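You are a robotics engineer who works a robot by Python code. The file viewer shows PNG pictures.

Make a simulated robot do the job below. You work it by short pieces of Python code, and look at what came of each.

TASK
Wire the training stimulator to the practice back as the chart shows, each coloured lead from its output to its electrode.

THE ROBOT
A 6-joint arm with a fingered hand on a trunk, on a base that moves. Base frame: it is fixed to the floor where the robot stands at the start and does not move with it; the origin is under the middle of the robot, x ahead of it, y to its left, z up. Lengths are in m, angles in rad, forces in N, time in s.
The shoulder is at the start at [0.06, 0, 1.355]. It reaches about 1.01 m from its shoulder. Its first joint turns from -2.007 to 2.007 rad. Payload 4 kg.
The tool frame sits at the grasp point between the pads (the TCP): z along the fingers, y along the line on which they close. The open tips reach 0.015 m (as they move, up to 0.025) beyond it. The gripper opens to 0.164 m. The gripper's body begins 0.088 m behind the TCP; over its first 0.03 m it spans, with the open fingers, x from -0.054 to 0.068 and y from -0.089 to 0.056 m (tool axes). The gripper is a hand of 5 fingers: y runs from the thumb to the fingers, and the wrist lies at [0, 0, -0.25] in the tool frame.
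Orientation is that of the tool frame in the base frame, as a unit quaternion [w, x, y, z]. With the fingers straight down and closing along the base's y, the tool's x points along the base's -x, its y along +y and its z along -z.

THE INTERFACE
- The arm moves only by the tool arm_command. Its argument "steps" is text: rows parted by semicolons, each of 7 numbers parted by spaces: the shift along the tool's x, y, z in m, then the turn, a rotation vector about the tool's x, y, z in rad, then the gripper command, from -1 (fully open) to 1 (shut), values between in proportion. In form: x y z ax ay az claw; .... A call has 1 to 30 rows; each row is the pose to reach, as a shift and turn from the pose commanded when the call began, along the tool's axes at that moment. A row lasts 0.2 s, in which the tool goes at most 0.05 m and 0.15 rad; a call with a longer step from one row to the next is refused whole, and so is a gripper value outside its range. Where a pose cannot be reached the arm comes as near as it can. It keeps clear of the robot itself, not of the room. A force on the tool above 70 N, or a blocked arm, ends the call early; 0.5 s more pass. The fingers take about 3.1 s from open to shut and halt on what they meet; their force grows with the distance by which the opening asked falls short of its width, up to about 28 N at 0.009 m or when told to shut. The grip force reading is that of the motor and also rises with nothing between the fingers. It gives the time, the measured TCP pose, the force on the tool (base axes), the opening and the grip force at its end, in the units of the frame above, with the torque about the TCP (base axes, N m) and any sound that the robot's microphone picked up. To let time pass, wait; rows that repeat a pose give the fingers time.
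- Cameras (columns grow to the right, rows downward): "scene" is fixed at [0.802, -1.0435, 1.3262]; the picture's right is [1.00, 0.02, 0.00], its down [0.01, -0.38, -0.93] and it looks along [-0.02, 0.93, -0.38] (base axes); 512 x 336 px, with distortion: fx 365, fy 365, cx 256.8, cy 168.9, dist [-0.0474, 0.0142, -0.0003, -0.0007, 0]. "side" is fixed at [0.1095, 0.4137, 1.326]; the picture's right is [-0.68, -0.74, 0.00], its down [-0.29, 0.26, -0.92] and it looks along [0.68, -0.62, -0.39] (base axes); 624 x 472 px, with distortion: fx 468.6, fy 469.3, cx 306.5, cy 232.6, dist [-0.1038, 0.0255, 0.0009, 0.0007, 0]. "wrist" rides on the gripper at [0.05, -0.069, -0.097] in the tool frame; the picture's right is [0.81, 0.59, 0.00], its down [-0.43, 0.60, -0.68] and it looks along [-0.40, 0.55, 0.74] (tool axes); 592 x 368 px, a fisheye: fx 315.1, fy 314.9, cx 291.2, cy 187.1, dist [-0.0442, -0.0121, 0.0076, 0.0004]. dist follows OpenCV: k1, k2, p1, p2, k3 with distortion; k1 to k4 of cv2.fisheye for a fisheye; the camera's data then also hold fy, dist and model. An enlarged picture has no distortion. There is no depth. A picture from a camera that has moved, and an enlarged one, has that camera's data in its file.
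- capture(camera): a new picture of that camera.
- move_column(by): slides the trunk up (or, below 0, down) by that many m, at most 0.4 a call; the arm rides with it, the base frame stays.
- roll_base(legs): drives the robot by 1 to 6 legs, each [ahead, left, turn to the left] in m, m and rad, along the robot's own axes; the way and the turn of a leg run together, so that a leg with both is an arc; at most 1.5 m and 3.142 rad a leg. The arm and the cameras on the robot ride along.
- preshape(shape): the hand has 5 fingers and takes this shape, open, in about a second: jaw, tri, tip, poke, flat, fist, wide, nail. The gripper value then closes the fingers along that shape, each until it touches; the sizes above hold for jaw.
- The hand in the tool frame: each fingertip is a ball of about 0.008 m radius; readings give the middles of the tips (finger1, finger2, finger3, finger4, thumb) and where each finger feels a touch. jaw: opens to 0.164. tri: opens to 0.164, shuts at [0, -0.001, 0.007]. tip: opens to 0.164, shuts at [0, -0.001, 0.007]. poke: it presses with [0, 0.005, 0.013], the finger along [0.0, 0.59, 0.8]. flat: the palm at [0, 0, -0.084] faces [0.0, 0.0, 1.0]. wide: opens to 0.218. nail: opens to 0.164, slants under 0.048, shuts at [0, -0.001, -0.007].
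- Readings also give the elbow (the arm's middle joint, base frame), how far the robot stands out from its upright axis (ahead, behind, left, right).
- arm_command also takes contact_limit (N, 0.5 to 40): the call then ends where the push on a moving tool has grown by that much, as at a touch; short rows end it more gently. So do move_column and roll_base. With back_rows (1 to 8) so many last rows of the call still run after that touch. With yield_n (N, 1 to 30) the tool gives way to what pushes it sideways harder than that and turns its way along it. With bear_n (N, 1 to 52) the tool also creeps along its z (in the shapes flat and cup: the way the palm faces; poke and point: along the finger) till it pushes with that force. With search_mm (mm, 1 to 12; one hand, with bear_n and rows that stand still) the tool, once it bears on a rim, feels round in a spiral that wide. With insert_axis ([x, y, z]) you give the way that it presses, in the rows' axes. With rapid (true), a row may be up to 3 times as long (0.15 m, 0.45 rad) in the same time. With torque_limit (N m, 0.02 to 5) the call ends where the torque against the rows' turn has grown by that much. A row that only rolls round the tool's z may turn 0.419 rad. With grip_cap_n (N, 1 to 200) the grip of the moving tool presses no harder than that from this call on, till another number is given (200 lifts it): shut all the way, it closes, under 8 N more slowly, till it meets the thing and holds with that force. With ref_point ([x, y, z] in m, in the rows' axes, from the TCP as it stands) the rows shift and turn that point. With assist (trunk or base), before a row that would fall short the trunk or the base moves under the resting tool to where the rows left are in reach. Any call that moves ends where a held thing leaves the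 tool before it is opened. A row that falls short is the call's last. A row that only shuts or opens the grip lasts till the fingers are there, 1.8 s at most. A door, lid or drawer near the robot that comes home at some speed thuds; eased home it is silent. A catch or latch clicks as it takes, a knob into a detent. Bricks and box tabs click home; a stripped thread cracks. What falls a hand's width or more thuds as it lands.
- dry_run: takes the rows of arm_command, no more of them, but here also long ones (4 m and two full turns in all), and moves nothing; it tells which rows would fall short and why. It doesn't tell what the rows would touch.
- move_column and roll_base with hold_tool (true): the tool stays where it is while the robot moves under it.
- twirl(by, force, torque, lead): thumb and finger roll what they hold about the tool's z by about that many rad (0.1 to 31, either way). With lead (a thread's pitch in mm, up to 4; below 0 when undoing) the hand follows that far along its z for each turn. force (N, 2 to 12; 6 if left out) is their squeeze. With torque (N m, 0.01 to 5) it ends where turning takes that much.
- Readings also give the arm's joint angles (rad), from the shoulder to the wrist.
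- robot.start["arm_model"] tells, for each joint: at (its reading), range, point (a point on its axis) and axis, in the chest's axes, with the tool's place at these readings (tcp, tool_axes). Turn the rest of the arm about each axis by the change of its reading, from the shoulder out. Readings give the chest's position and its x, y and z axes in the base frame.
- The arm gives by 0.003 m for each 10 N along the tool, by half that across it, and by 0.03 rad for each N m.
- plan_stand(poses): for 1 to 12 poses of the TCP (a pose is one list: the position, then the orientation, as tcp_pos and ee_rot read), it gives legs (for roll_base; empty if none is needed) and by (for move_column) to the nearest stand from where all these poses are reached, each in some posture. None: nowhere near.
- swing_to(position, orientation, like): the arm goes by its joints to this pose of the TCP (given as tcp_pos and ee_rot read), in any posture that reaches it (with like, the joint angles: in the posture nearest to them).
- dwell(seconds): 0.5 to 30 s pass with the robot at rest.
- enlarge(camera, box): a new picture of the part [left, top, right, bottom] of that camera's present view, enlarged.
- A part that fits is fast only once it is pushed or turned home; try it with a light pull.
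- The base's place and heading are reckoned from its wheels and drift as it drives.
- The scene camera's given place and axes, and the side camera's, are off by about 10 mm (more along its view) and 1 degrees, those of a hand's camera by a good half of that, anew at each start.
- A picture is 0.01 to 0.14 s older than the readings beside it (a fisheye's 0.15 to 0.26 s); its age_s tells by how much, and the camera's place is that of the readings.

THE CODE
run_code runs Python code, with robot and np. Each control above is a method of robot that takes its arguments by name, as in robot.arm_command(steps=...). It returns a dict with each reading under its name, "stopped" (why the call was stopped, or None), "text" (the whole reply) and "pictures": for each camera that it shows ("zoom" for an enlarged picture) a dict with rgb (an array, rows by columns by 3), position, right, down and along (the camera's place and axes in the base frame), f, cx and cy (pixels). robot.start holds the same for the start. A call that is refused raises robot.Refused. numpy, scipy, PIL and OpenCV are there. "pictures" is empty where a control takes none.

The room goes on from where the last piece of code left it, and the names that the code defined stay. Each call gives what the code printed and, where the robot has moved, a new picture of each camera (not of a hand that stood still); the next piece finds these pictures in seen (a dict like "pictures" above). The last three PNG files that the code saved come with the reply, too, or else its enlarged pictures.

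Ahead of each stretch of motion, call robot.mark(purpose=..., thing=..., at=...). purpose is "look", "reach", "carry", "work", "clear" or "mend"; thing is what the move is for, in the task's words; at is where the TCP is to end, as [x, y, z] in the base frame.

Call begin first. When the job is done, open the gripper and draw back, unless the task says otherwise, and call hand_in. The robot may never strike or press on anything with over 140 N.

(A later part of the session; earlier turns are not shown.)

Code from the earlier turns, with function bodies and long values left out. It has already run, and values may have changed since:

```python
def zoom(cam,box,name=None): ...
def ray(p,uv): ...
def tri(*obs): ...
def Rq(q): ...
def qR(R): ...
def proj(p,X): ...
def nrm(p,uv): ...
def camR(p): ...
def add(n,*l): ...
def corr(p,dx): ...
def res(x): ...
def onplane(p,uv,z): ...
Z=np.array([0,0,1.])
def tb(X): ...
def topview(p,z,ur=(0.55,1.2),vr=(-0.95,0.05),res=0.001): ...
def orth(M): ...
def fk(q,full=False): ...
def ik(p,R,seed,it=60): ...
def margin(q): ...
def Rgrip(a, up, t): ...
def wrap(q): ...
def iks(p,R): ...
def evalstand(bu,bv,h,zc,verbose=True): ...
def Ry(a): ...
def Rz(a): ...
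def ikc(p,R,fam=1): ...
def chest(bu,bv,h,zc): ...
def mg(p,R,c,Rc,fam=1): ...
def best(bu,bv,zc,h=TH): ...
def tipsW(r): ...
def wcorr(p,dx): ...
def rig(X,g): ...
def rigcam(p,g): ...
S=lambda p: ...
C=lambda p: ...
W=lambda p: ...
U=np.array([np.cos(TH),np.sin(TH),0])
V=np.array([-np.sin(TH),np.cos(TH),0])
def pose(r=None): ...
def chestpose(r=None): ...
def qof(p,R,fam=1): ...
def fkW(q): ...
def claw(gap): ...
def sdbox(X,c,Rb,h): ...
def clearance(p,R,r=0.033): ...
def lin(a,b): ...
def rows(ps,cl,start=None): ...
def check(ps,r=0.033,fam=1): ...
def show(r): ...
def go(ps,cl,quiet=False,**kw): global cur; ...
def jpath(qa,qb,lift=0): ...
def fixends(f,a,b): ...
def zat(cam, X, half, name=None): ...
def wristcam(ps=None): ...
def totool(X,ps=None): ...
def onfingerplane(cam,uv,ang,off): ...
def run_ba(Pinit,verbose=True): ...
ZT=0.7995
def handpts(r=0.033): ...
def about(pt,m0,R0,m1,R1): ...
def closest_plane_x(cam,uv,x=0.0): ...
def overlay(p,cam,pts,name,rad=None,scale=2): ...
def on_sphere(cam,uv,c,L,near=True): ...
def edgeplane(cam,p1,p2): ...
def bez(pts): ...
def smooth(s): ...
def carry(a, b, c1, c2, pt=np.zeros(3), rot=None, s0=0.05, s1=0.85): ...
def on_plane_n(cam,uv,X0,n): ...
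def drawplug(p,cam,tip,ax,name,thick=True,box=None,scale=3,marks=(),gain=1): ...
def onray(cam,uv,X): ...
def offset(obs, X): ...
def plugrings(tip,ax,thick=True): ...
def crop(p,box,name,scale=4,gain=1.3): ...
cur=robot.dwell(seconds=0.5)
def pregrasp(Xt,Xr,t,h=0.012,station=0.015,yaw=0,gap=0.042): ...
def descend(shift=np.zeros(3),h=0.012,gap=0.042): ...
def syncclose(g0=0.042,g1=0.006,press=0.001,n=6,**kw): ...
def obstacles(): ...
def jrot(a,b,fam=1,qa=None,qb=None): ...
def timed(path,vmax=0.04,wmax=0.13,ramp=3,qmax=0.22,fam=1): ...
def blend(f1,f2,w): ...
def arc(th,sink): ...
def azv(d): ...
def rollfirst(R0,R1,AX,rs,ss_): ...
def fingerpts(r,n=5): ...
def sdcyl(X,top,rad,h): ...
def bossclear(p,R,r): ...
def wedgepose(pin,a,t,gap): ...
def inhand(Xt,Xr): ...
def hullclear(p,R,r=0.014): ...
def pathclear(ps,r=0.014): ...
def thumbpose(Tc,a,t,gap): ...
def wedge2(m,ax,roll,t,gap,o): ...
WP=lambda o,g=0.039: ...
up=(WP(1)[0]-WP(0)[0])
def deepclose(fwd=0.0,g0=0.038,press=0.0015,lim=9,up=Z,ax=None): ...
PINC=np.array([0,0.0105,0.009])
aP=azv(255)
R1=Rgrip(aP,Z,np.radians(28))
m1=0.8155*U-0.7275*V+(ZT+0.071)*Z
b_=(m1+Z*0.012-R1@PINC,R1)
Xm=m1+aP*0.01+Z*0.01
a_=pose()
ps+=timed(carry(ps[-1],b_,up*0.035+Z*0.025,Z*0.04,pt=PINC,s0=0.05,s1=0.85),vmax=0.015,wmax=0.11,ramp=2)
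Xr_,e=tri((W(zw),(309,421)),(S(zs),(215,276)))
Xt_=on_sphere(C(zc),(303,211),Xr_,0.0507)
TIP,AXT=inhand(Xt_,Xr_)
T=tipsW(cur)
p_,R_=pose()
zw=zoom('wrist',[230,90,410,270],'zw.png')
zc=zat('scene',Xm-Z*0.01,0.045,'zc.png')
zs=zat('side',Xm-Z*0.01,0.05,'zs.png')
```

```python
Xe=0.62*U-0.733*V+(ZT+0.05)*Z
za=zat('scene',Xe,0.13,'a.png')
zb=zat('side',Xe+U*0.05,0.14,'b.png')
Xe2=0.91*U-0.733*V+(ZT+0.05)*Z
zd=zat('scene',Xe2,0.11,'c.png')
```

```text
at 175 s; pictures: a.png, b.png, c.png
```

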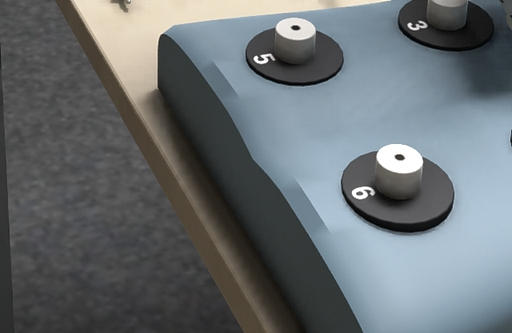

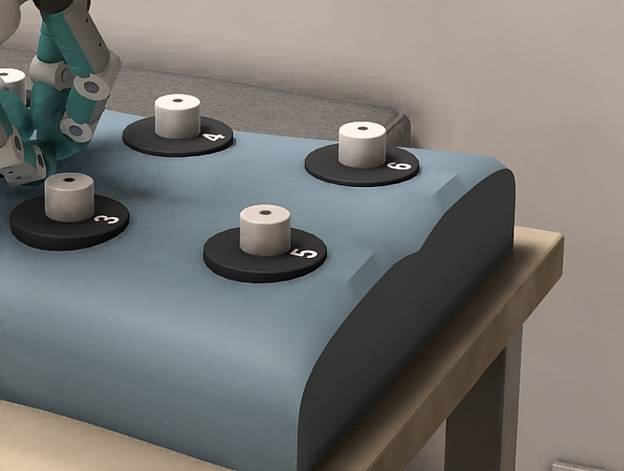

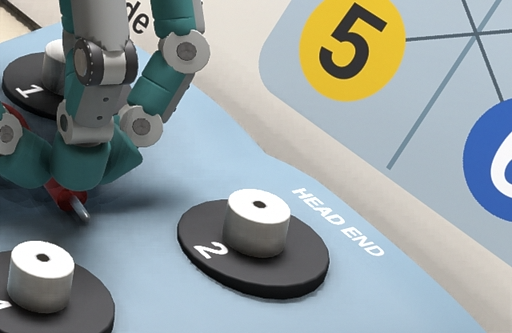

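```python
Xg0,e=tri((S(zb),(420,251)),(C(za),(252,158))); print(tb(Xg0),e)
for uv in [(300,410),(308,382),(328,340),(355,306),(380,280),(398,262),(410,254),(420,251),(428,236),(440,216),(458,196),(480,177),(500,169)]:
    print(tb(on_plane_n(S(zb),uv,Xg0,U)).round(4))
```

```text
[ 0.6184 -0.731   0.0527] [0.0005609621531952596, 0.0005609621531954584]
[ 0.6184 -0.5882  0.0374]
[ 0.6184 -0.5966  0.0462]
[ 0.6184 -0.6185  0.0557]
[ 0.6184 -0.6497  0.0584]
[ 0.6184 -0.6802  0.0583]
[ 0.6184 -0.703   0.0578]
[ 0.6184 -0.7188  0.0556]
[ 0.6184 -0.7325  0.0518]
[ 0.6184 -0.7429  0.0551]
[ 0.6184 -0.759   0.0588]
[ 0.6184 -0.7843  0.0594]
[ 0.6184 -0.8169  0.0573]
[ 0.6184 -0.8485  0.0503]
at 175 s; pictures: none, as the robot has not moved
```

```python
p_,R_=pose(); aP=azv(257)
ps=[(p_+aP*s+Z*z,R_) for s,z in ((0.003,0.003),(0.009,0.006),(0.014,0.006),(0.016,0.004),(0.016,0.002),(0.016,0.0005),(0.016,-0.001))]
r=go(ps,1.0,contact_limit=1.2,quiet=True); print(r['stopped'],r.get('touch'))
p_,R_=pose(); Xt_=p_+R_@TIP; print('tip',tb(Xt_),'rear',tb(p_+R_@(TIP-0.0507*AXT)))
# open: f2/f3 move along +y, so the hand follows along -y to leave the plug where it lies
ps=[(p_-R_[:,1]*d+Z*z,R_) for d,z in ((0.002,0.0005),(0.006,0.001),(0.009,0.002))]
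Tc=Xt_-aP*0.001; Tc[2]=ZT+0.064+0.0122+0.016
b_=thumbpose(Tc,aP,12,0.036)
ps+=timed(carry(ps[-1],b_,Z*0.004,Z*0.002,s0=0,s1=1),vmax=0.008,wmax=0.1,ramp=1)
print(pathclear(ps[2:],0.026))
r=go(ps,[claw(0.03),claw(0.036)]+[claw(0.036)]*(len(ps)-2))
print(np.array([tb(x) for x in tipsW(cur)]).round(4))
Xm=Xt_-aP*0.02
zw=zoom('wrist',[230,90,410,270],'zw.png')
zc=zat('scene',Xm,0.045,'zc.png')
zs=zat('side',Xm,0.05,'zs.png')
```

```text
None [None, [0.0062, 0.0095, 0.0061], [-0.0079, 0.0094, 0.0063], None, None]
tip [ 0.8035 -0.7735  0.0682] rear [ 0.8144 -0.7242  0.064 ]
{'E1': 0.0129, 'E2': 0.0094, 'E3': 0.0129, 'D2': 0.0118, 'D4': 0.0134, 'back': -0.0021}
time: 181.0
tcp_pos: [1.0278, -0.3972, 0.8911]
ee_rot: [0.009, -0.073, 0.992, -0.104]
ft_force: [-0.2, -0.7, 0.4]
wrist_torque: [-0.01, -0.01, -0.01]
finger_gap: 0.0351
grip_force: 0.0
shape: jaw
fingertips: [[0.0248, -0.0077, 0.0071], [0.0159, 0.0214, 0.0078], [-0.0158, 0.0209, 0.0062], [-0.025, -0.008, 0.0078], [0.0001, -0.026, 0.0073]]
joint angles: [0.082, 1.203, 0.0, 1.323, -0.37, 0.592, -1.504]
elbow: [0.7509, -0.3206, 1.4438]
joints allow a turn about the tool's z of: [4.538, -1.396]
trunk travel left (down, up): [-0.883, 0.107]
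robot x, y, heading: [0.3492, -0.2908, -0.01]
stands out: [0.745, 0.328, 0.308, 0.308]
chest position: [0.3536, -0.2896, 1.3552]
chest axes: [[1.0, -0.0072, -0.0023], [0.0072, 1.0, -0.0005], [0.0023, 0.0005, 1.0]]
[[ 0.7837 -0.7503  0.0862]
 [ 0.7988 -0.7247  0.0795]
 [ 0.8296 -0.7321  0.0812]
 [ 0.8321 -0.762   0.0857]
 [ 0.8037 -0.7734  0.0899]]
at 181 s; pictures: scene, wrist, side, zw.png, zc.png, zs.png
```

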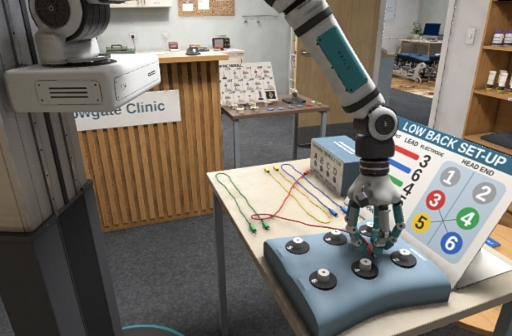

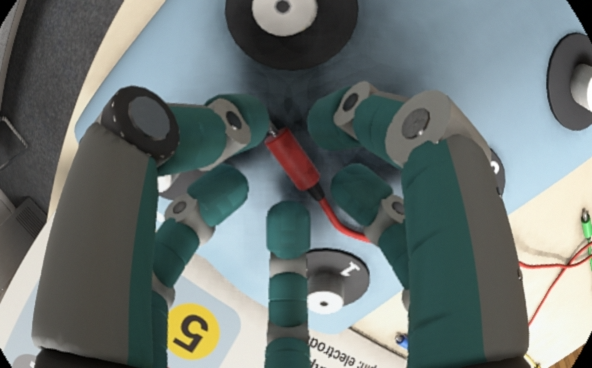

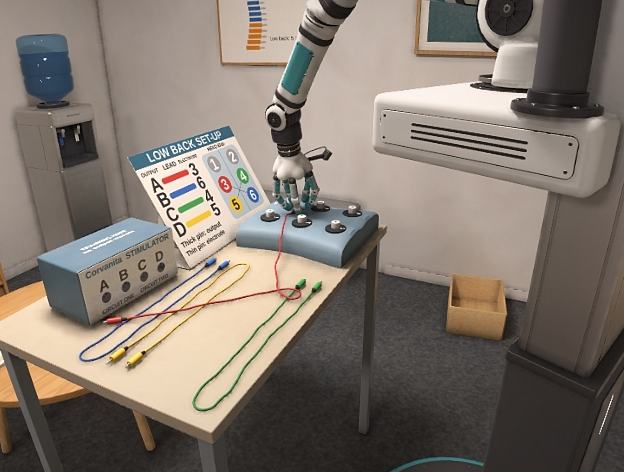

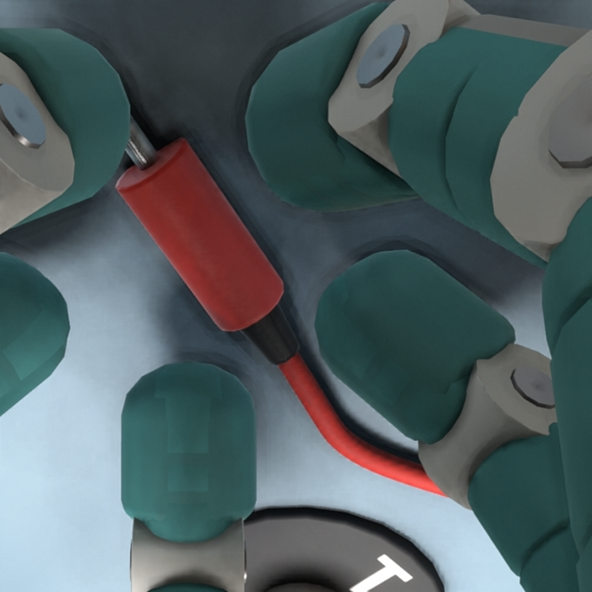

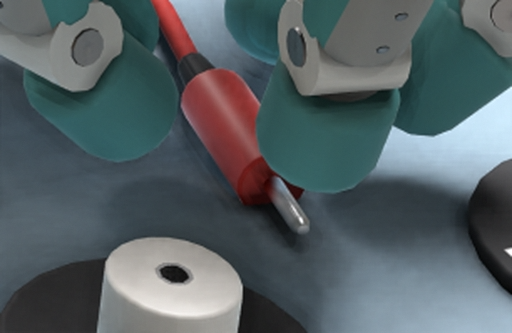

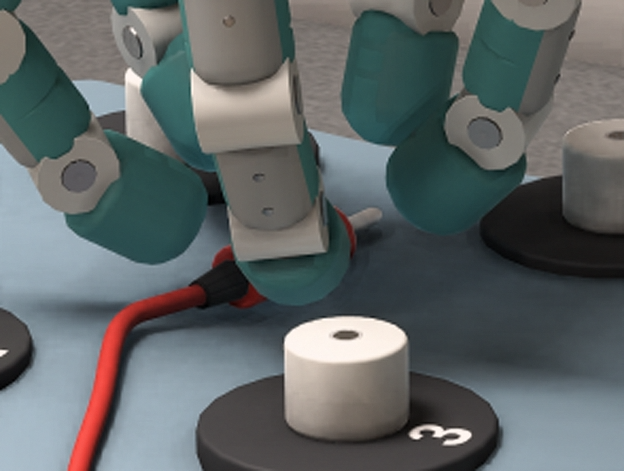

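```python
Xt_,e=tri((S(zs),(381,213)),(C(zc),(304,229))); print('tip',tb(Xt_),np.round(e,4))
Xf_,e=tri((W(zw),(150,163)),(C(zc),(272,180))); print('front',tb(Xf_),np.round(e,4))
Xr_,e=tri((S(zs),(198,295)),(C(zc),(187,58)),(W(zw),(287,357))); print('relief end',tb(Xr_),np.round(e,4))
Xr2,e=tri((S(zs),(198,295)),(C(zc),(187,58))); print('relief end (fixed cams)',tb(Xr2),np.round(e,4))
d=Xt_-Xr_; print(np.linalg.norm(d),'az',np.degrees(np.arctan2(d@V,d@U))%360,'elev',np.degrees(np.arcsin(d[2]/np.linalg.norm(d))))
T=tipsW(cur); pts=np.vstack([T,Xr_,Xt_]); rad=[0.008]*5+[0.0025,0.0015]
overlay(zw,W(zw),pts,'a.png',rad,1.2); overlay(zc,C(zc),pts,'b.png',rad,1.5); overlay(zs,S(zs),pts,'c.png',rad,1.3)
```

```text
tip [ 0.8037 -0.772   0.0685] [0.0004 0.0004]
front [ 0.8068 -0.7597  0.0699] [0.0004 0.0004]
relief end [ 0.8172 -0.7219  0.0673] [0.0006 0.0011 0.0012]
relief end (fixed cams) [ 0.8167 -0.7208  0.0674] [0.0004 0.0004]
0.05192812806649002 az 254.88504730228277 elev 1.284105573137615
at 181 s; pictures: a.png, b.png, c.png
```

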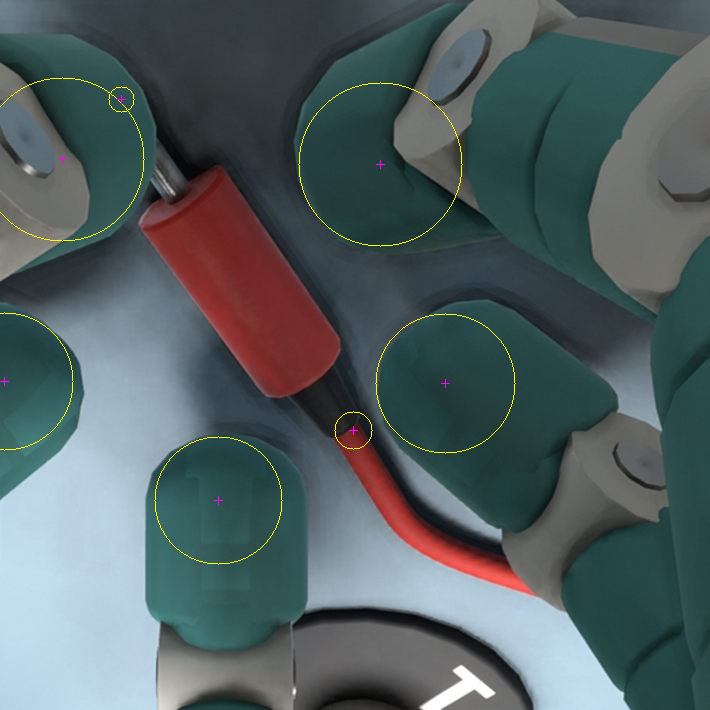

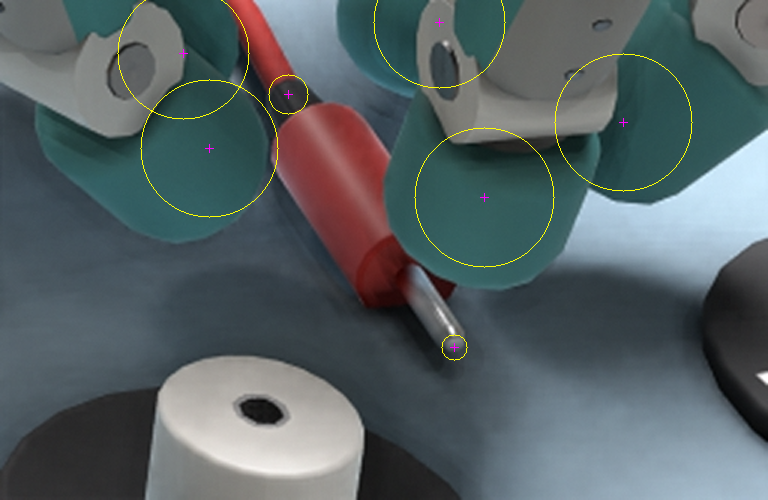

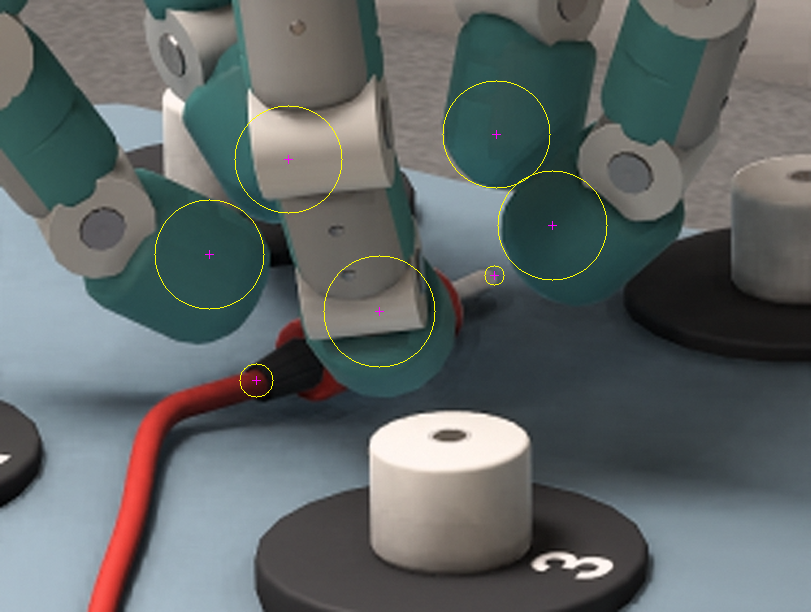

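```python
aP=azv(255.5); Tc=Xt_-aP*0.0018; Tc[2]=ZT+0.0750
F=np.array(cur['fingertips']); TH_=np.array([0,-0.026,0.0068])
def thumbpose(Tc,a,t,gap,up=Z):
    R=Rgrip(a,up,np.radians(t)); r_=0.008+gap/2
    return Tc-R@np.array([0,-r_,0.0068]),R
ps=[thumbpose(Tc+Z*d,aP,t,0.036) for d,t in ((0.0125,9),(0.010,6),(0.0075,4.5),(0.0055,4),(0.004,4),(0.0025,4),(0.001,4),(-0.0005,4),(-0.002,4))]
print(pathclear(ps,0.026))
robot.mark(purpose='reach',thing='red lead, thin plug',at=list(map(float,ps[-2][0])))
r=go(ps,claw(0.036),contact_limit=2.0)
print(np.array([tb(x) for x in tipsW(cur)]).round(4))
zw=zoom('wrist',[230,90,410,270],'zw.png')
zc=zat('scene',Xm,0.045,'zc.png')
zs=zat('side',Xm,0.05,'zs.png')
```

```text
{'back': -0.0015, 'E2': 0.0078, 'D2': 0.0076, 'D4': 0.0141}
time: 183.4
tcp_pos: [1.0272, -0.3934, 0.8794]
ee_rot: [0.001, -0.062, 0.997, -0.037]
ft_force: [0.6, -1.0, 0.2]
wrist_torque: [-0.04, -0.02, 0.04]
finger_gap: 0.0365
grip_force: 0.1
shape: jaw
fingertips: [[0.0248, -0.0077, 0.0071], [0.0159, 0.0214, 0.0078], [-0.0158, 0.0209, 0.0062], [-0.025, -0.008, 0.0078], [0.0003, -0.026, 0.006]]
joint angles: [0.129, 1.239, 0.0, 1.265, -0.124, 0.62, -1.733]
elbow: [0.7532, -0.3392, 1.4333]
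joints allow a turn about the tool's z of: [4.712, -1.222]
trunk travel left (down, up): [-0.883, 0.107]
robot x, y, heading: [0.3492, -0.2908, -0.01]
stands out: [0.745, 0.328, 0.308, 0.308]
chest position: [0.3536, -0.2912, 1.3549]
chest axes: [[1.0, -0.0073, -0.0023], [0.0073, 1.0, -0.0005], [0.0023, 0.0005, 1.0]]
stopped in row 9: the force on the tool changed by as much as was asked; the commanded pose now lies on the row's line, as far along as the tool got
[[ 0.7846 -0.7451  0.0735]
 [ 0.8005 -0.7193  0.0706]
 [ 0.8311 -0.7276  0.0721]
 [ 0.8328 -0.7579  0.0726]
 [ 0.8038 -0.7689  0.0758]]
at 184 s; pictures: scene, wrist, side, zw.png, zc.png, zs.png
```

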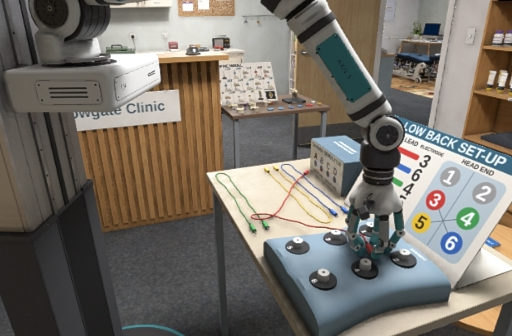

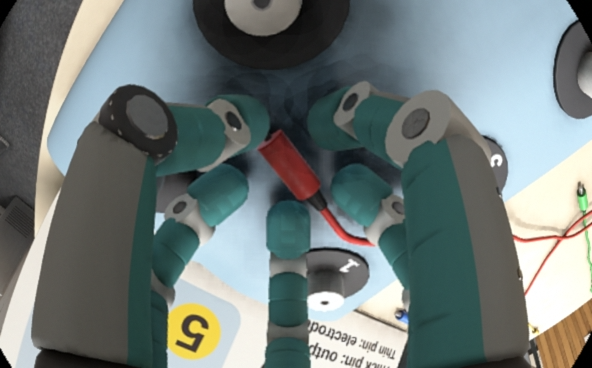

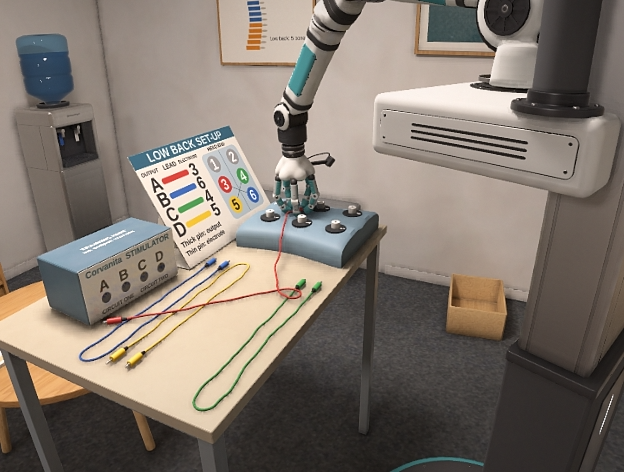

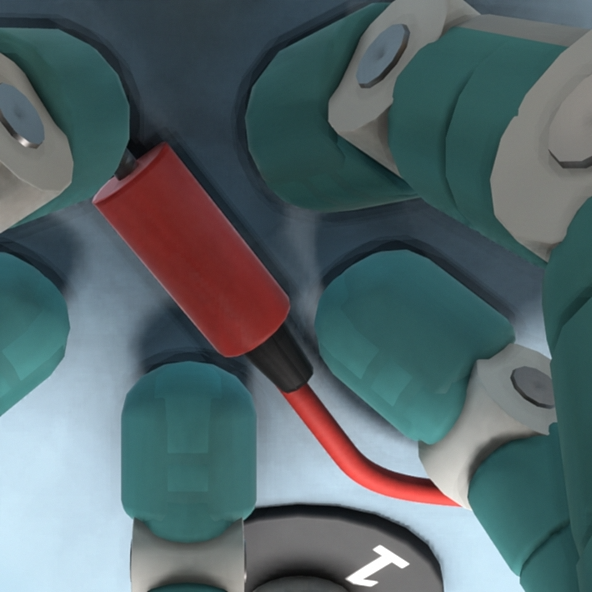

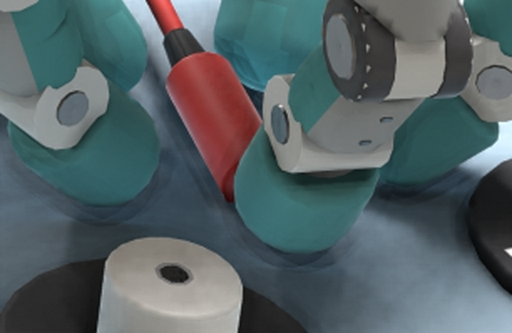

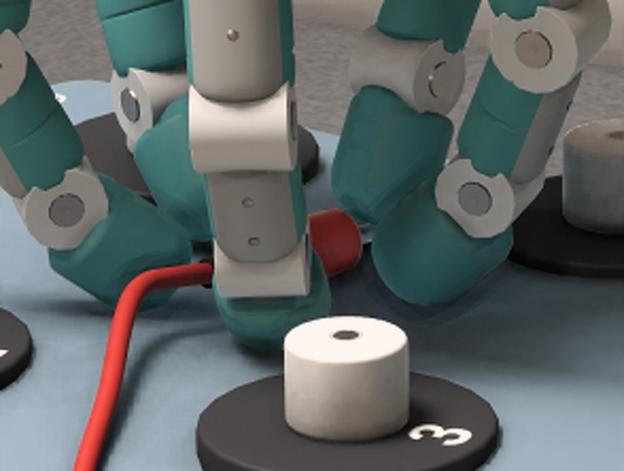

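```python
Xr_,e=tri((S(zs),(209,273)),(C(zc),(176,32)),(W(zw),(299,383))); print('relief end',tb(Xr_),np.round(e,4))
Xf_,e=tri((W(zw),(130,172)),(S(zs),(345,238))); print('front',tb(Xf_),np.round(e,4))
d=Xf_-Xr_; print(np.linalg.norm(d),'az',np.degrees(np.arctan2(d@V,d@U))%360,'elev',np.degrees(np.arcsin(d[2]/np.linalg.norm(d))))
inhand(Xr_+d/np.linalg.norm(d)*0.0507,Xr_)
```

```text
relief end [ 0.814  -0.7208  0.0723] [0.0004 0.0014 0.0012]
front [ 0.8047 -0.7591  0.0672] [0.0001 0.0001]
0.03971148248329786 az 256.46701330623205 elev -7.453144605629432
len 0.0507 TIP [ 0.0016 -0.0265  0.0161] AX [-0.016 -0.979  0.203] t 11.7
f1 from tip 20.6  lateral 22.8  above 5.0  dist 23.4
f2 from tip 48.8  lateral 13.5  above -1.5  dist 13.6
f3 from tip 48.1  lateral -18.2  above 0.1  dist 18.2
f4 from tip 19.4  lateral -27.0  above 4.4  dist 27.3
th from tip 2.5  lateral -1.4  above 9.8  dist 9.9
at 184 s; pictures: none, as the robot has not moved
```

```python
T=tipsW(cur); p_,R_=pose(); Tc=p_+R_@np.array([0,-0.026,0.0068])
ps=[thumbpose(Tc+aP*s+Z*z,aP,t,0.036) for s,z,t in ((0.0005,-0.0008,4.5),(0.003,-0.0004,5),(0.006,0.0001,6),(0.009,0.0004,7.5),(0.011,0.0005,9))]
print(pathclear(ps,0.026))
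r=go(ps,claw(0.036),contact_limit=5.0)
print(np.array([tb(x) for x in tipsW(cur)]).round(4))
Xm=Xm+aP*0.01
zw=zoom('wrist',[230,90,410,270],'zw.png')
zc=zat('scene',Xm,0.045,'zc.png')
zs=zat('side',Xm,0.05,'zs.png')
```

```text
{'E2': 0.0026, 'D2': 0.0048, 'D4': 0.0083, 'back': -0.003}
time: 185.0
tcp_pos: [1.0306, -0.4047, 0.8771]
ee_rot: [0.007, -0.062, 0.995, -0.076]
ft_force: [0.2, -0.3, 0.6]
wrist_torque: [0.05, 0.0, 0.0]
finger_gap: 0.0347
grip_force: 0.2
shape: jaw
fingertips: [[0.0248, -0.0077, 0.0071], [0.0159, 0.0214, 0.0078], [-0.0158, 0.0209, 0.0062], [-0.025, -0.008, 0.0078], [-0.0006, -0.0263, 0.0069]]
touch: [-, [0.0104, 0.0229, 0.0161], -, -, -]
joint angles: [0.117, 1.244, 0.0, 1.269, -0.262, 0.602, -1.604]
elbow: [0.7565, -0.3359, 1.4327]
joints allow a turn about the tool's z of: [4.538, -1.396]
trunk travel left (down, up): [-0.883, 0.107]
robot x, y, heading: [0.3492, -0.2908, -0.01]
stands out: [0.747, 0.328, 0.308, 0.308]
chest position: [0.3534, -0.291, 1.3549]
chest axes: [[1.0, -0.0073, -0.0022], [0.0073, 1.0, -0.0006], [0.0022, 0.0006, 1.0]]
[[ 0.7836 -0.7574  0.0716]
 [ 0.7993 -0.7319  0.0666]
 [ 0.83   -0.74    0.0684]
 [ 0.8317 -0.7702  0.0712]
 [ 0.8036 -0.7815  0.0748]]
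at 185 s; pictures: scene, wrist, side, zw.png, zc.png, zs.png
```

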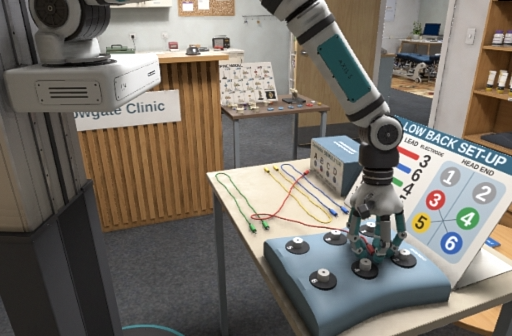

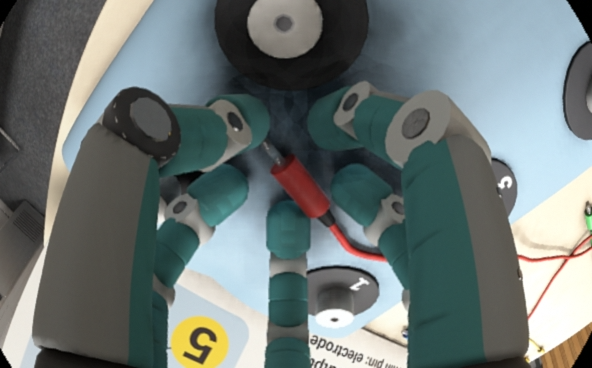

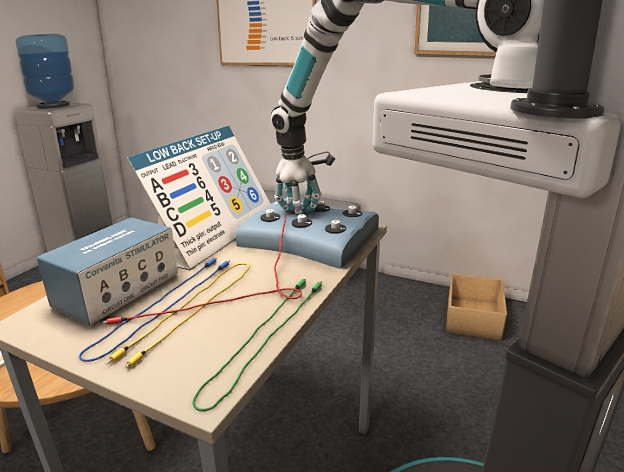

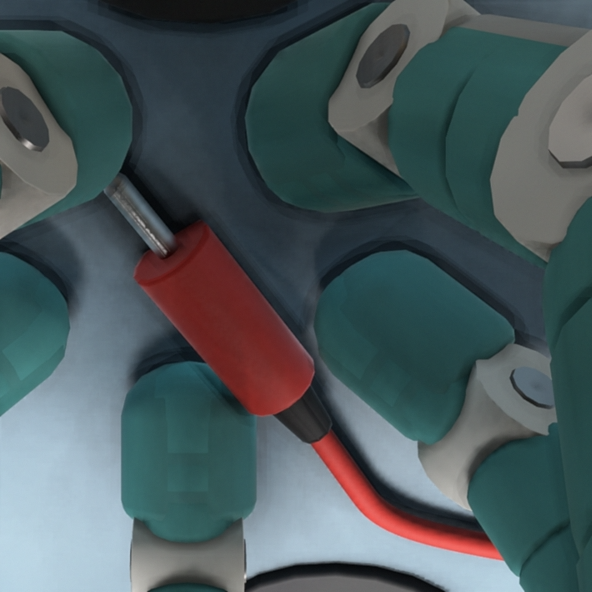

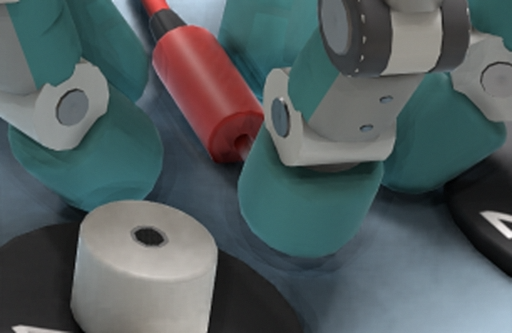

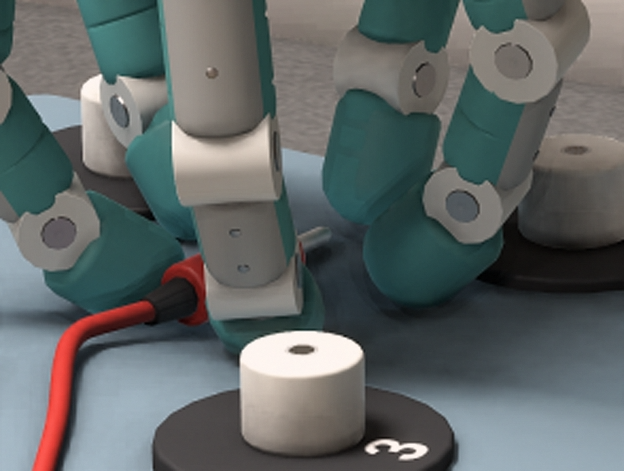

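```python
Xf_,e=tri((W(zw),(169,251)),(C(zc),(240,137))); print('front',tb(Xf_),np.round(e,4))
Xr_,e=tri((S(zs),(152,312)),(C(zc),(158,12)),(W(zw),(319,436))); print('relief end',tb(Xr_),np.round(e,4))
Xt_=on_sphere(S(zs),(329,234),Xr_,0.0507,near=False); print('tip',tb(Xt_))
d=Xf_-Xr_; print(np.linalg.norm(d),'az',np.degrees(np.arctan2(d@V,d@U))%360,'elev',np.degrees(np.arcsin(d[2]/np.linalg.norm(d))))
Xt_=Xf_+d/np.linalg.norm(d)*0.0132; print('tip',tb(Xt_)); inhand(Xt_,Xr_)
```

```text
front [ 0.8069 -0.7589  0.0709] [0.0013 0.0013]
relief end [ 0.8177 -0.7207  0.0677] [0.0013 0.0018 0.002 ]
tip [ 0.8039 -0.7695  0.0676]
0.03983693807419153 az 254.20509972814511 elev 4.48048039829575
tip [ 0.8033 -0.7716  0.0719]
len 0.053 TIP [ 0.0022 -0.0164  0.0083] AX [ 0.024 -0.997  0.074] t 4.3
f1 from tip 8.3  lateral 22.8  above 0.5  dist 22.9
f2 from tip 37.4  lateral 14.6  above -2.3  dist 14.8
f3 from tip 37.8  lateral -17.1  above -0.7  dist 17.1
f4 from tip 9.1  lateral -26.9  above -0.1  dist 26.9
th from tip -9.7  lateral -3.0  above 2.1  dist 3.7
at 185 s; pictures: none, as the robot has not moved
```

```python
p_,R_=pose(); Tc=p_+R_@np.array([0,-0.026,0.0068]); aP=azv(255.5); lat=-0.0008*np.cross(Z,aP)
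ps=[thumbpose(Tc-aP*s+Z*z+lat,aP,t,0.036) for s,z,t in ((0.0,0.003,10),(0.003,0.0065,11),(0.007,0.0065,11),(0.0077,0.004,10),(0.0077,0.002,9),(0.0077,0.0005,8),(0.0077,-0.0008,7.5))]
r=go(ps,claw(0.036),contact_limit=3.0)
print(np.array([tb(x) for x in tipsW(cur)]).round(4))
zw=zoom('wrist',[230,90,410,270],'zw.png')
zc=zat('scene',Xm-aP*0.01,0.045,'zc.png')
zs=zat('side',Xm,0.05,'zs.png')
```

```text
time: 186.8
tcp_pos: [1.0271, -0.3973, 0.8778]
ee_rot: [0.003, -0.061, 0.996, -0.066]
ft_force: [0.1, -0.5, -0.9]
wrist_torque: [0.02, 0.01, 0.01]
finger_gap: 0.035
grip_force: 0.0
shape: jaw
fingertips: [[0.0248, -0.0077, 0.0071], [0.0158, 0.0207, 0.006], [-0.0158, 0.0209, 0.0062], [-0.025, -0.008, 0.0078], [-0.0006, -0.0263, 0.0069]]
joint angles: [0.113, 1.237, 0.0, 1.279, -0.229, 0.604, -1.627]
elbow: [0.7554, -0.3329, 1.4338]
joints allow a turn about the tool's z of: [4.538, -1.396]
trunk travel left (down, up): [-0.883, 0.107]
robot x, y, heading: [0.3492, -0.2908, -0.01]
stands out: [0.744, 0.328, 0.308, 0.308]
chest position: [0.3536, -0.2911, 1.3549]
chest axes: [[1.0, -0.0073, -0.0023], [0.0072, 1.0, -0.0005], [0.0023, 0.0005, 1.0]]
[[ 0.783  -0.749   0.0723]
 [ 0.7988 -0.7239  0.0697]
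 [ 0.8295 -0.7317  0.0694]
 [ 0.8311 -0.7619  0.0716]
 [ 0.803  -0.7732  0.0749]]
at 187 s; pictures: scene, wrist, side, zw.png, zc.png, zs.png
```

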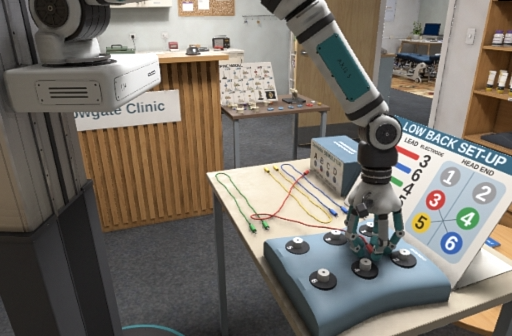

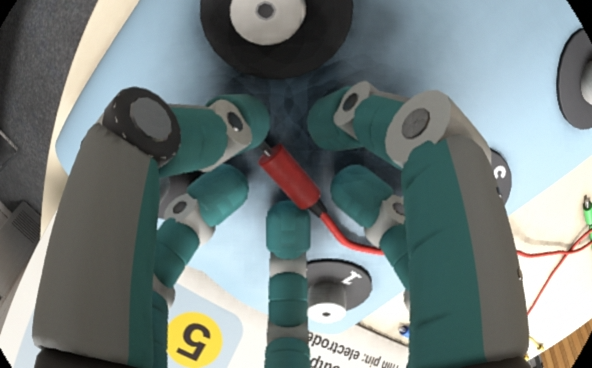

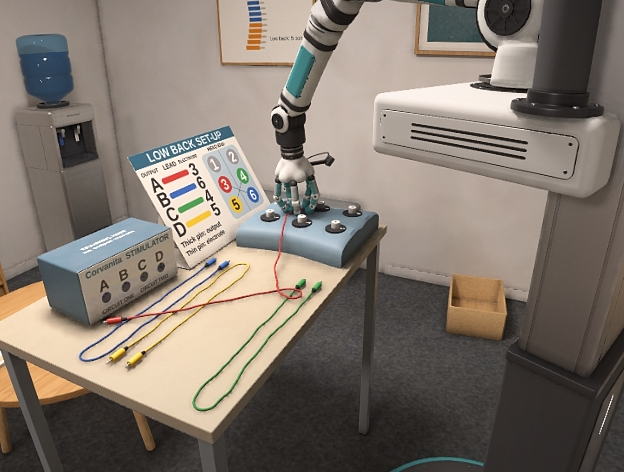

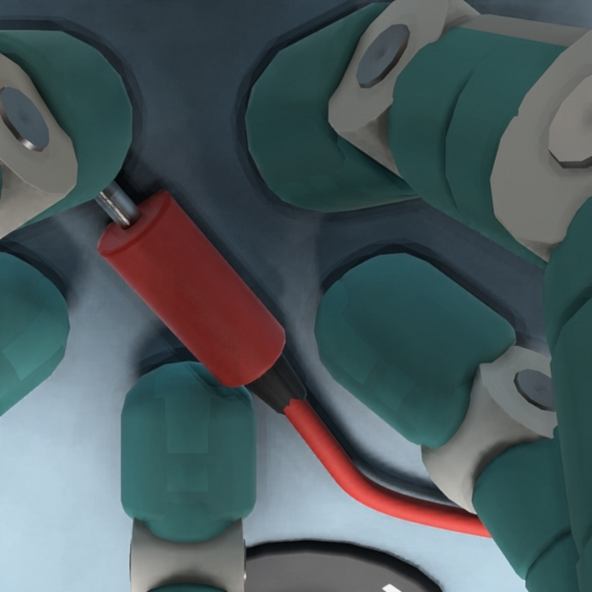

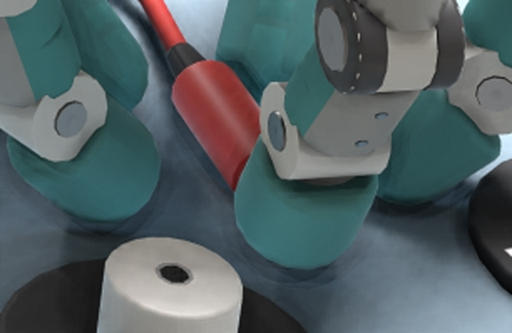

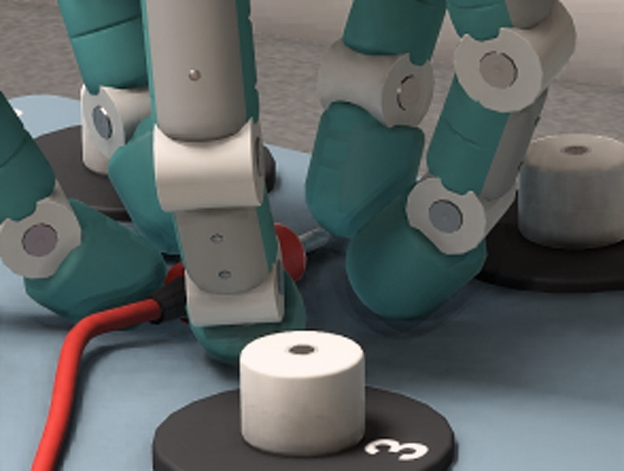

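```python
p_,R_=pose(); Tc=p_+R_@np.array([0,-0.026,0.0068]); lat=0.0006*np.cross(Z,aP)
ps=[thumbpose(Tc-aP*s+Z*z+lat,aP,t,0.036) for s,z,t in ((0.0,0.004,9),(0.002,0.007,10),(0.0042,0.0065,10),(0.0045,0.004,9),(0.0045,0.002,8),(0.0045,0.0005,7.5),(0.0045,-0.0006,7))]
r=go(ps,claw(0.036),contact_limit=3.0)
print(np.array([tb(x) for x in tipsW(cur)]).round(4))
zw=zoom('wrist',[230,90,410,270],'zw.png')
zc=zat('scene',Xm-aP*0.01,0.045,'zc.png')
zs=zat('side',Xm,0.05,'zs.png')
```

```text
time: 188.6
tcp_pos: [1.0267, -0.3929, 0.8784]
ee_rot: [0.003, -0.062, 0.996, -0.062]
ft_force: [0.4, 0.0, 1.3]
wrist_torque: [-0.04, -0.01, 0.05]
finger_gap: 0.035
grip_force: 0.1
shape: jaw
fingertips: [[0.0248, -0.0077, 0.0071], [0.0158, 0.0207, 0.006], [-0.0158, 0.0209, 0.0062], [-0.025, -0.008, 0.0078], [-0.0006, -0.0263, 0.0069]]
touch: [-, -, [-0.0112, 0.0224, 0.0162], -, [-0.0014, -0.0238, 0.0138]]
joint angles: [0.108, 1.241, 0.0, 1.272, -0.211, 0.609, -1.637]
elbow: [0.7547, -0.3325, 1.4311]
joints allow a turn about the tool's z of: [4.538, -1.222]
trunk travel left (down, up): [-0.883, 0.107]
robot x, y, heading: [0.3492, -0.2908, -0.01]
stands out: [0.746, 0.328, 0.308, 0.308]
chest position: [0.3535, -0.2911, 1.3549]
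chest axes: [[1.0, -0.0073, -0.0022], [0.0073, 1.0, -0.0005], [0.0022, 0.0005, 1.0]]
[[ 0.7843 -0.7448  0.0729]
 [ 0.8001 -0.7196  0.0704]
 [ 0.8307 -0.7273  0.0701]
 [ 0.8324 -0.7576  0.0721]
 [ 0.8043 -0.769   0.0753]]
at 189 s; pictures: scene, wrist, side, zw.png, zc.png, zs.png
```

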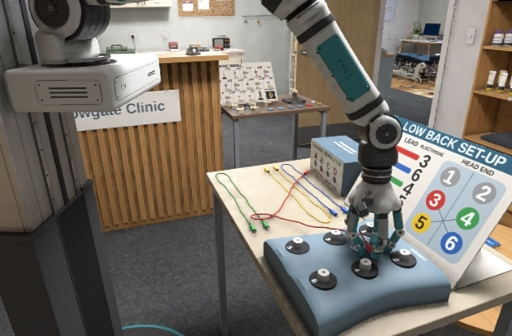

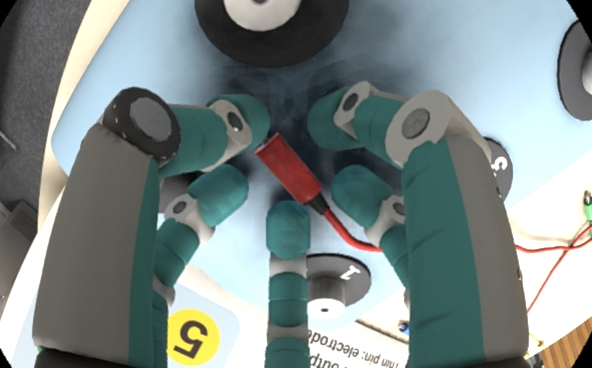

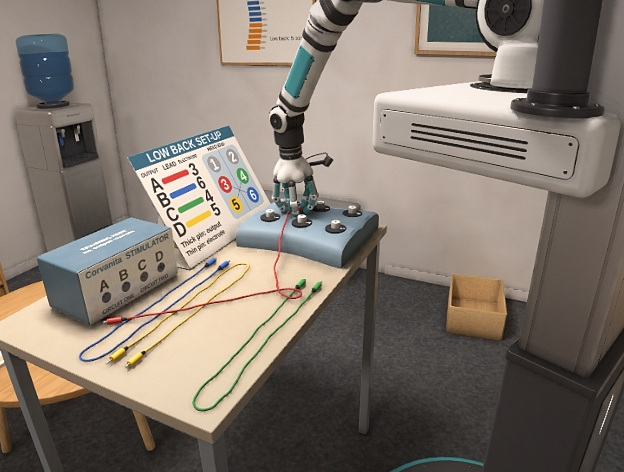

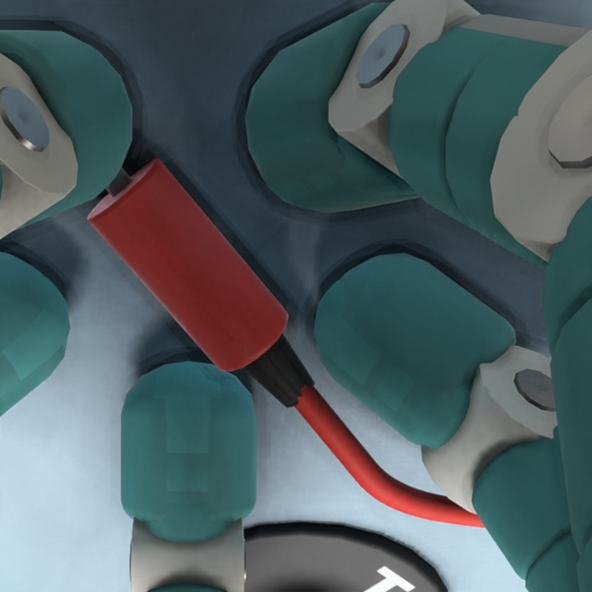

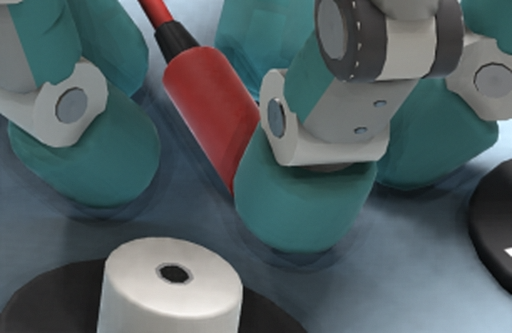

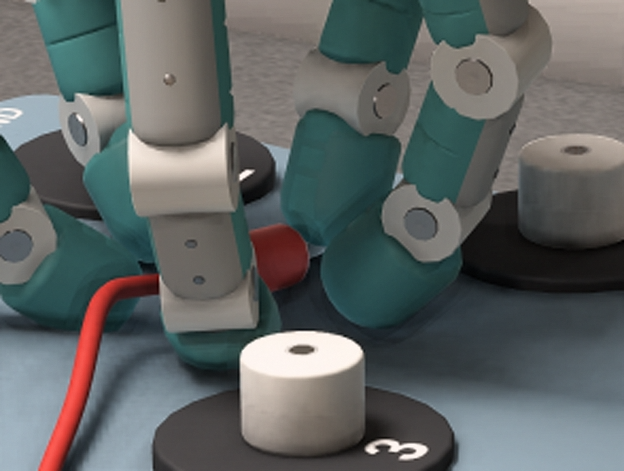

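```python
Xr_,e=tri((S(zs),(166,284)),(C(zc),(169,27)),(W(zw),(300,394))); print('relief end',tb(Xr_),np.round(e,4))
Xf_,e=tri((W(zw),(123,188)),(S(zs),(293,253))); print('front',tb(Xf_),np.round(e,4))
d=Xf_-Xr_; print(np.linalg.norm(d),'az',np.degrees(np.arctan2(d@V,d@U))%360,'elev',np.degrees(np.arcsin(d[2]/np.linalg.norm(d))))
inhand(Xr_+d/np.linalg.norm(d)*0.0507,Xr_)
p_,R_=pose(); Tc=p_+R_@np.array([0,-0.026,0.0068])
seq=((0.034,8),(0.031,9.5),(0.028,11),(0.025,12.3),(0.023,13))
ps=[thumbpose(Tc,aP,t,g) for g,t in seq]
r=go(ps+[ps[-1]],[claw(g) for g,t in seq]+[claw(0.023)],grip_cap_n=3,contact_limit=5.0)
print(np.array([tb(x) for x in tipsW(cur)]).round(4))
zw=zoom('wrist',[230,90,410,270],'zw.png')
zc=zat('scene',Xm-aP*0.01,0.045,'zc.png')
zs=zat('side',Xm,0.05,'zs.png')
```

```text
relief end [ 0.8137 -0.7202  0.0735] [0.0006 0.0012 0.0012]
front [ 0.8068 -0.7577  0.0679] [0.0011 0.0011]
0.03857417265060492 az 259.7025273669799 elev -8.317114029504816
len 0.0507 TIP [-0.0011 -0.0256  0.016 ] AX [-0.072 -0.961  0.266] t 15.4
f1 from tip 21.4  lateral 24.4  above 3.9  dist 24.8
f2 from tip 48.4  lateral 13.5  above -2.6  dist 13.7
f3 from tip 46.2  lateral -18.0  above -2.9  dist 18.3
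f4 from tip 17.4  lateral -25.1  above 3.3  dist 25.4
th from tip 1.8  lateral 0.4  above 9.0  dist 9.0
time: 190.3
tcp_pos: [1.0272, -0.3996, 0.8758]
ee_rot: [0.008, -0.06, 0.992, -0.113]
ft_force: [0.2, 0.3, -0.5]
wrist_torque: [0.03, -0.01, -0.03]
finger_gap: 0.0307
grip_force: 3.3
shape: jaw
fingertips: [[0.0179, -0.0064, 0.0046], [0.0133, 0.0175, 0.005], [-0.0124, 0.0161, 0.0045], [-0.0174, -0.006, 0.0054], [-0.0002, -0.0193, 0.0058]]
touch: [-, [0.0063, 0.0159, 0.003], [-0.0049, 0.0146, 0.0039], -, [-0.0006, -0.0212, 0.0135]]
joint angles: [0.079, 1.246, 0.0, 1.286, -0.401, 0.595, -1.449]
elbow: [0.7567, -0.3218, 1.4296]
joints allow a turn about the tool's z of: [4.363, -1.571]
trunk travel left (down, up): [-0.883, 0.107]
robot x, y, heading: [0.3492, -0.2908, -0.01]
stands out: [0.742, 0.328, 0.308, 0.308]
chest position: [0.3536, -0.291, 1.3549]
chest axes: [[1.0, -0.0073, -0.0023], [0.0073, 1.0, -0.0006], [0.0023, 0.0006, 1.0]]
[[ 0.7893 -0.7517  0.0732]
 [ 0.7996 -0.7304  0.0675]
 [ 0.8242 -0.7381  0.0683]
 [ 0.8235 -0.7604  0.0724]
 [ 0.8036 -0.7687  0.075 ]]
at 190 s; pictures: scene, wrist, side, zw.png, zc.png, zs.png
```

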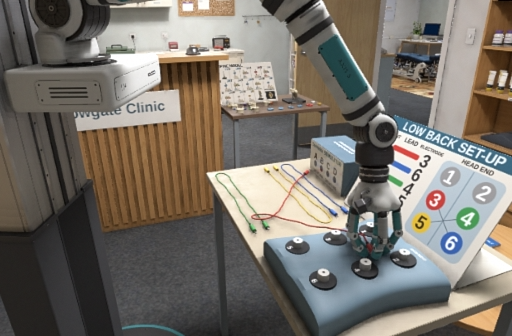

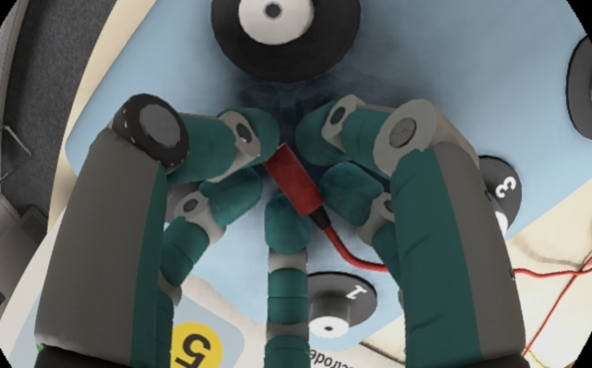

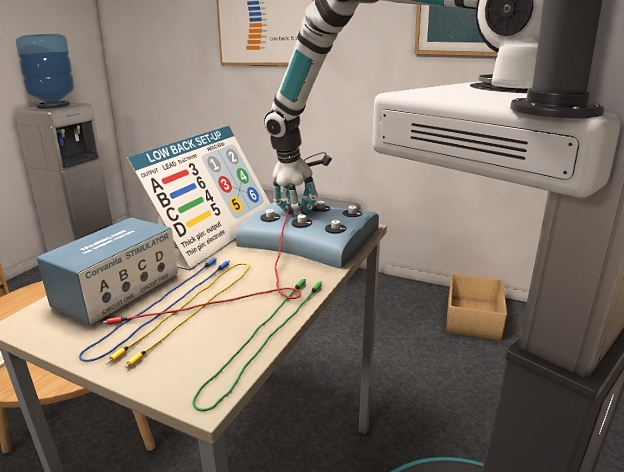

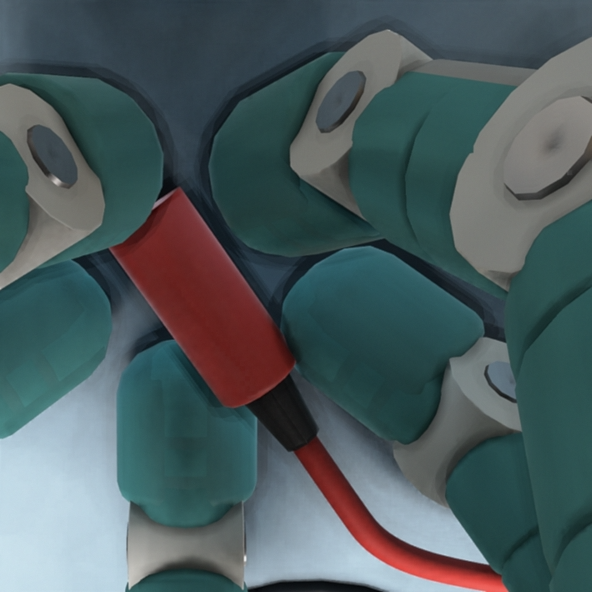

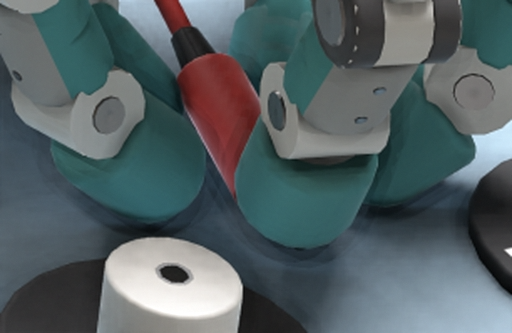

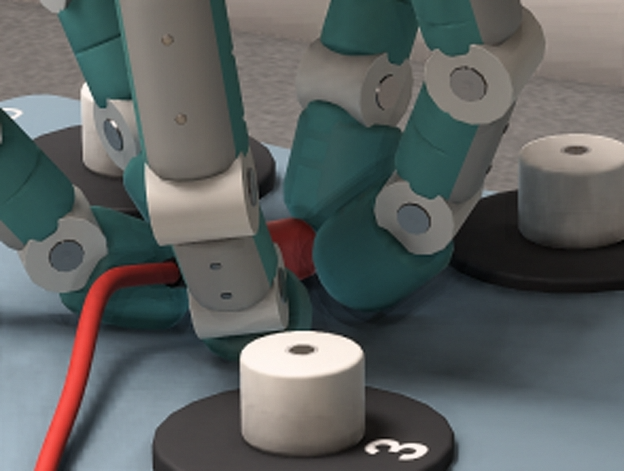

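```python
p_,R_=pose(); PV=np.array([0,0.016,0.0035]); m0=p_+R_@PV
ps=[]
for t,z in ((14,0),(18,0),(23,0),(28,0.0005),(33,0.0015),(36,0.0025)):
    R=Rgrip(aP,Z,np.radians(t)); ps.append((m0+Z*z-R@PV,R))
print(pathclear(ps,0.021))
r=go(ps,claw(0.023),grip_cap_n=1.5,contact_limit=5.0)
print(np.array([tb(x) for x in tipsW(cur)]).round(4))
zw=zoom('wrist',[230,90,410,270],'zw.png')
zc=zat('scene',Xm-aP*0.01,0.045,'zc.png')
zs=zat('side',Xm,0.05,'zs.png')
```

```text
{'E2': 0.0102, 'D2': 0.0092, 'D4': 0.0139, 'back': -0.0054, 'E1': -0.0001, 'E3': 0.0086, 'D1': 0.0081, 'D3': 0.0094}
time: 191.4
tcp_pos: [1.0289, -0.3994, 0.8787]
ee_rot: [0.007, -0.061, 0.988, -0.145]
ft_force: [0.3, 0.3, 0.1]
wrist_torque: [0.01, -0.02, -0.04]
finger_gap: 0.0302
grip_force: 2.0
shape: jaw
fingertips: [[0.0179, -0.006, 0.0041], [0.0133, 0.0175, 0.005], [-0.0125, 0.0166, 0.0047], [-0.0201, -0.0057, 0.0057], [0.0002, -0.0214, 0.006]]
touch: [-, [0.0068, 0.0174, 0.0075], -, -, -]
joint angles: [0.052, 1.248, 0.0, 1.292, -0.515, 0.613, -1.326]
elbow: [0.7567, -0.3133, 1.4282]
joints allow a turn about the tool's z of: [4.363, -1.571]
trunk travel left (down, up): [-0.883, 0.107]
robot x, y, heading: [0.3492, -0.2909, -0.01]
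stands out: [0.742, 0.328, 0.308, 0.308]
chest position: [0.3533, -0.2924, 1.3546]
chest axes: [[1.0, -0.0071, -0.0022], [0.0071, 1.0, 0.0001], [0.0022, -0.0001, 1.0]]
stopped in row 4: the held thing left the tool; the commanded pose is now the measured one
[[ 0.791  -0.7518  0.0771]
 [ 0.801  -0.7314  0.0694]
 [ 0.8258 -0.7386  0.0699]
 [ 0.8278 -0.7615  0.0753]
 [ 0.8043 -0.7711  0.0796]]
at 192 s; pictures: scene, wrist, side, zw.png, zc.png, zs.png
```

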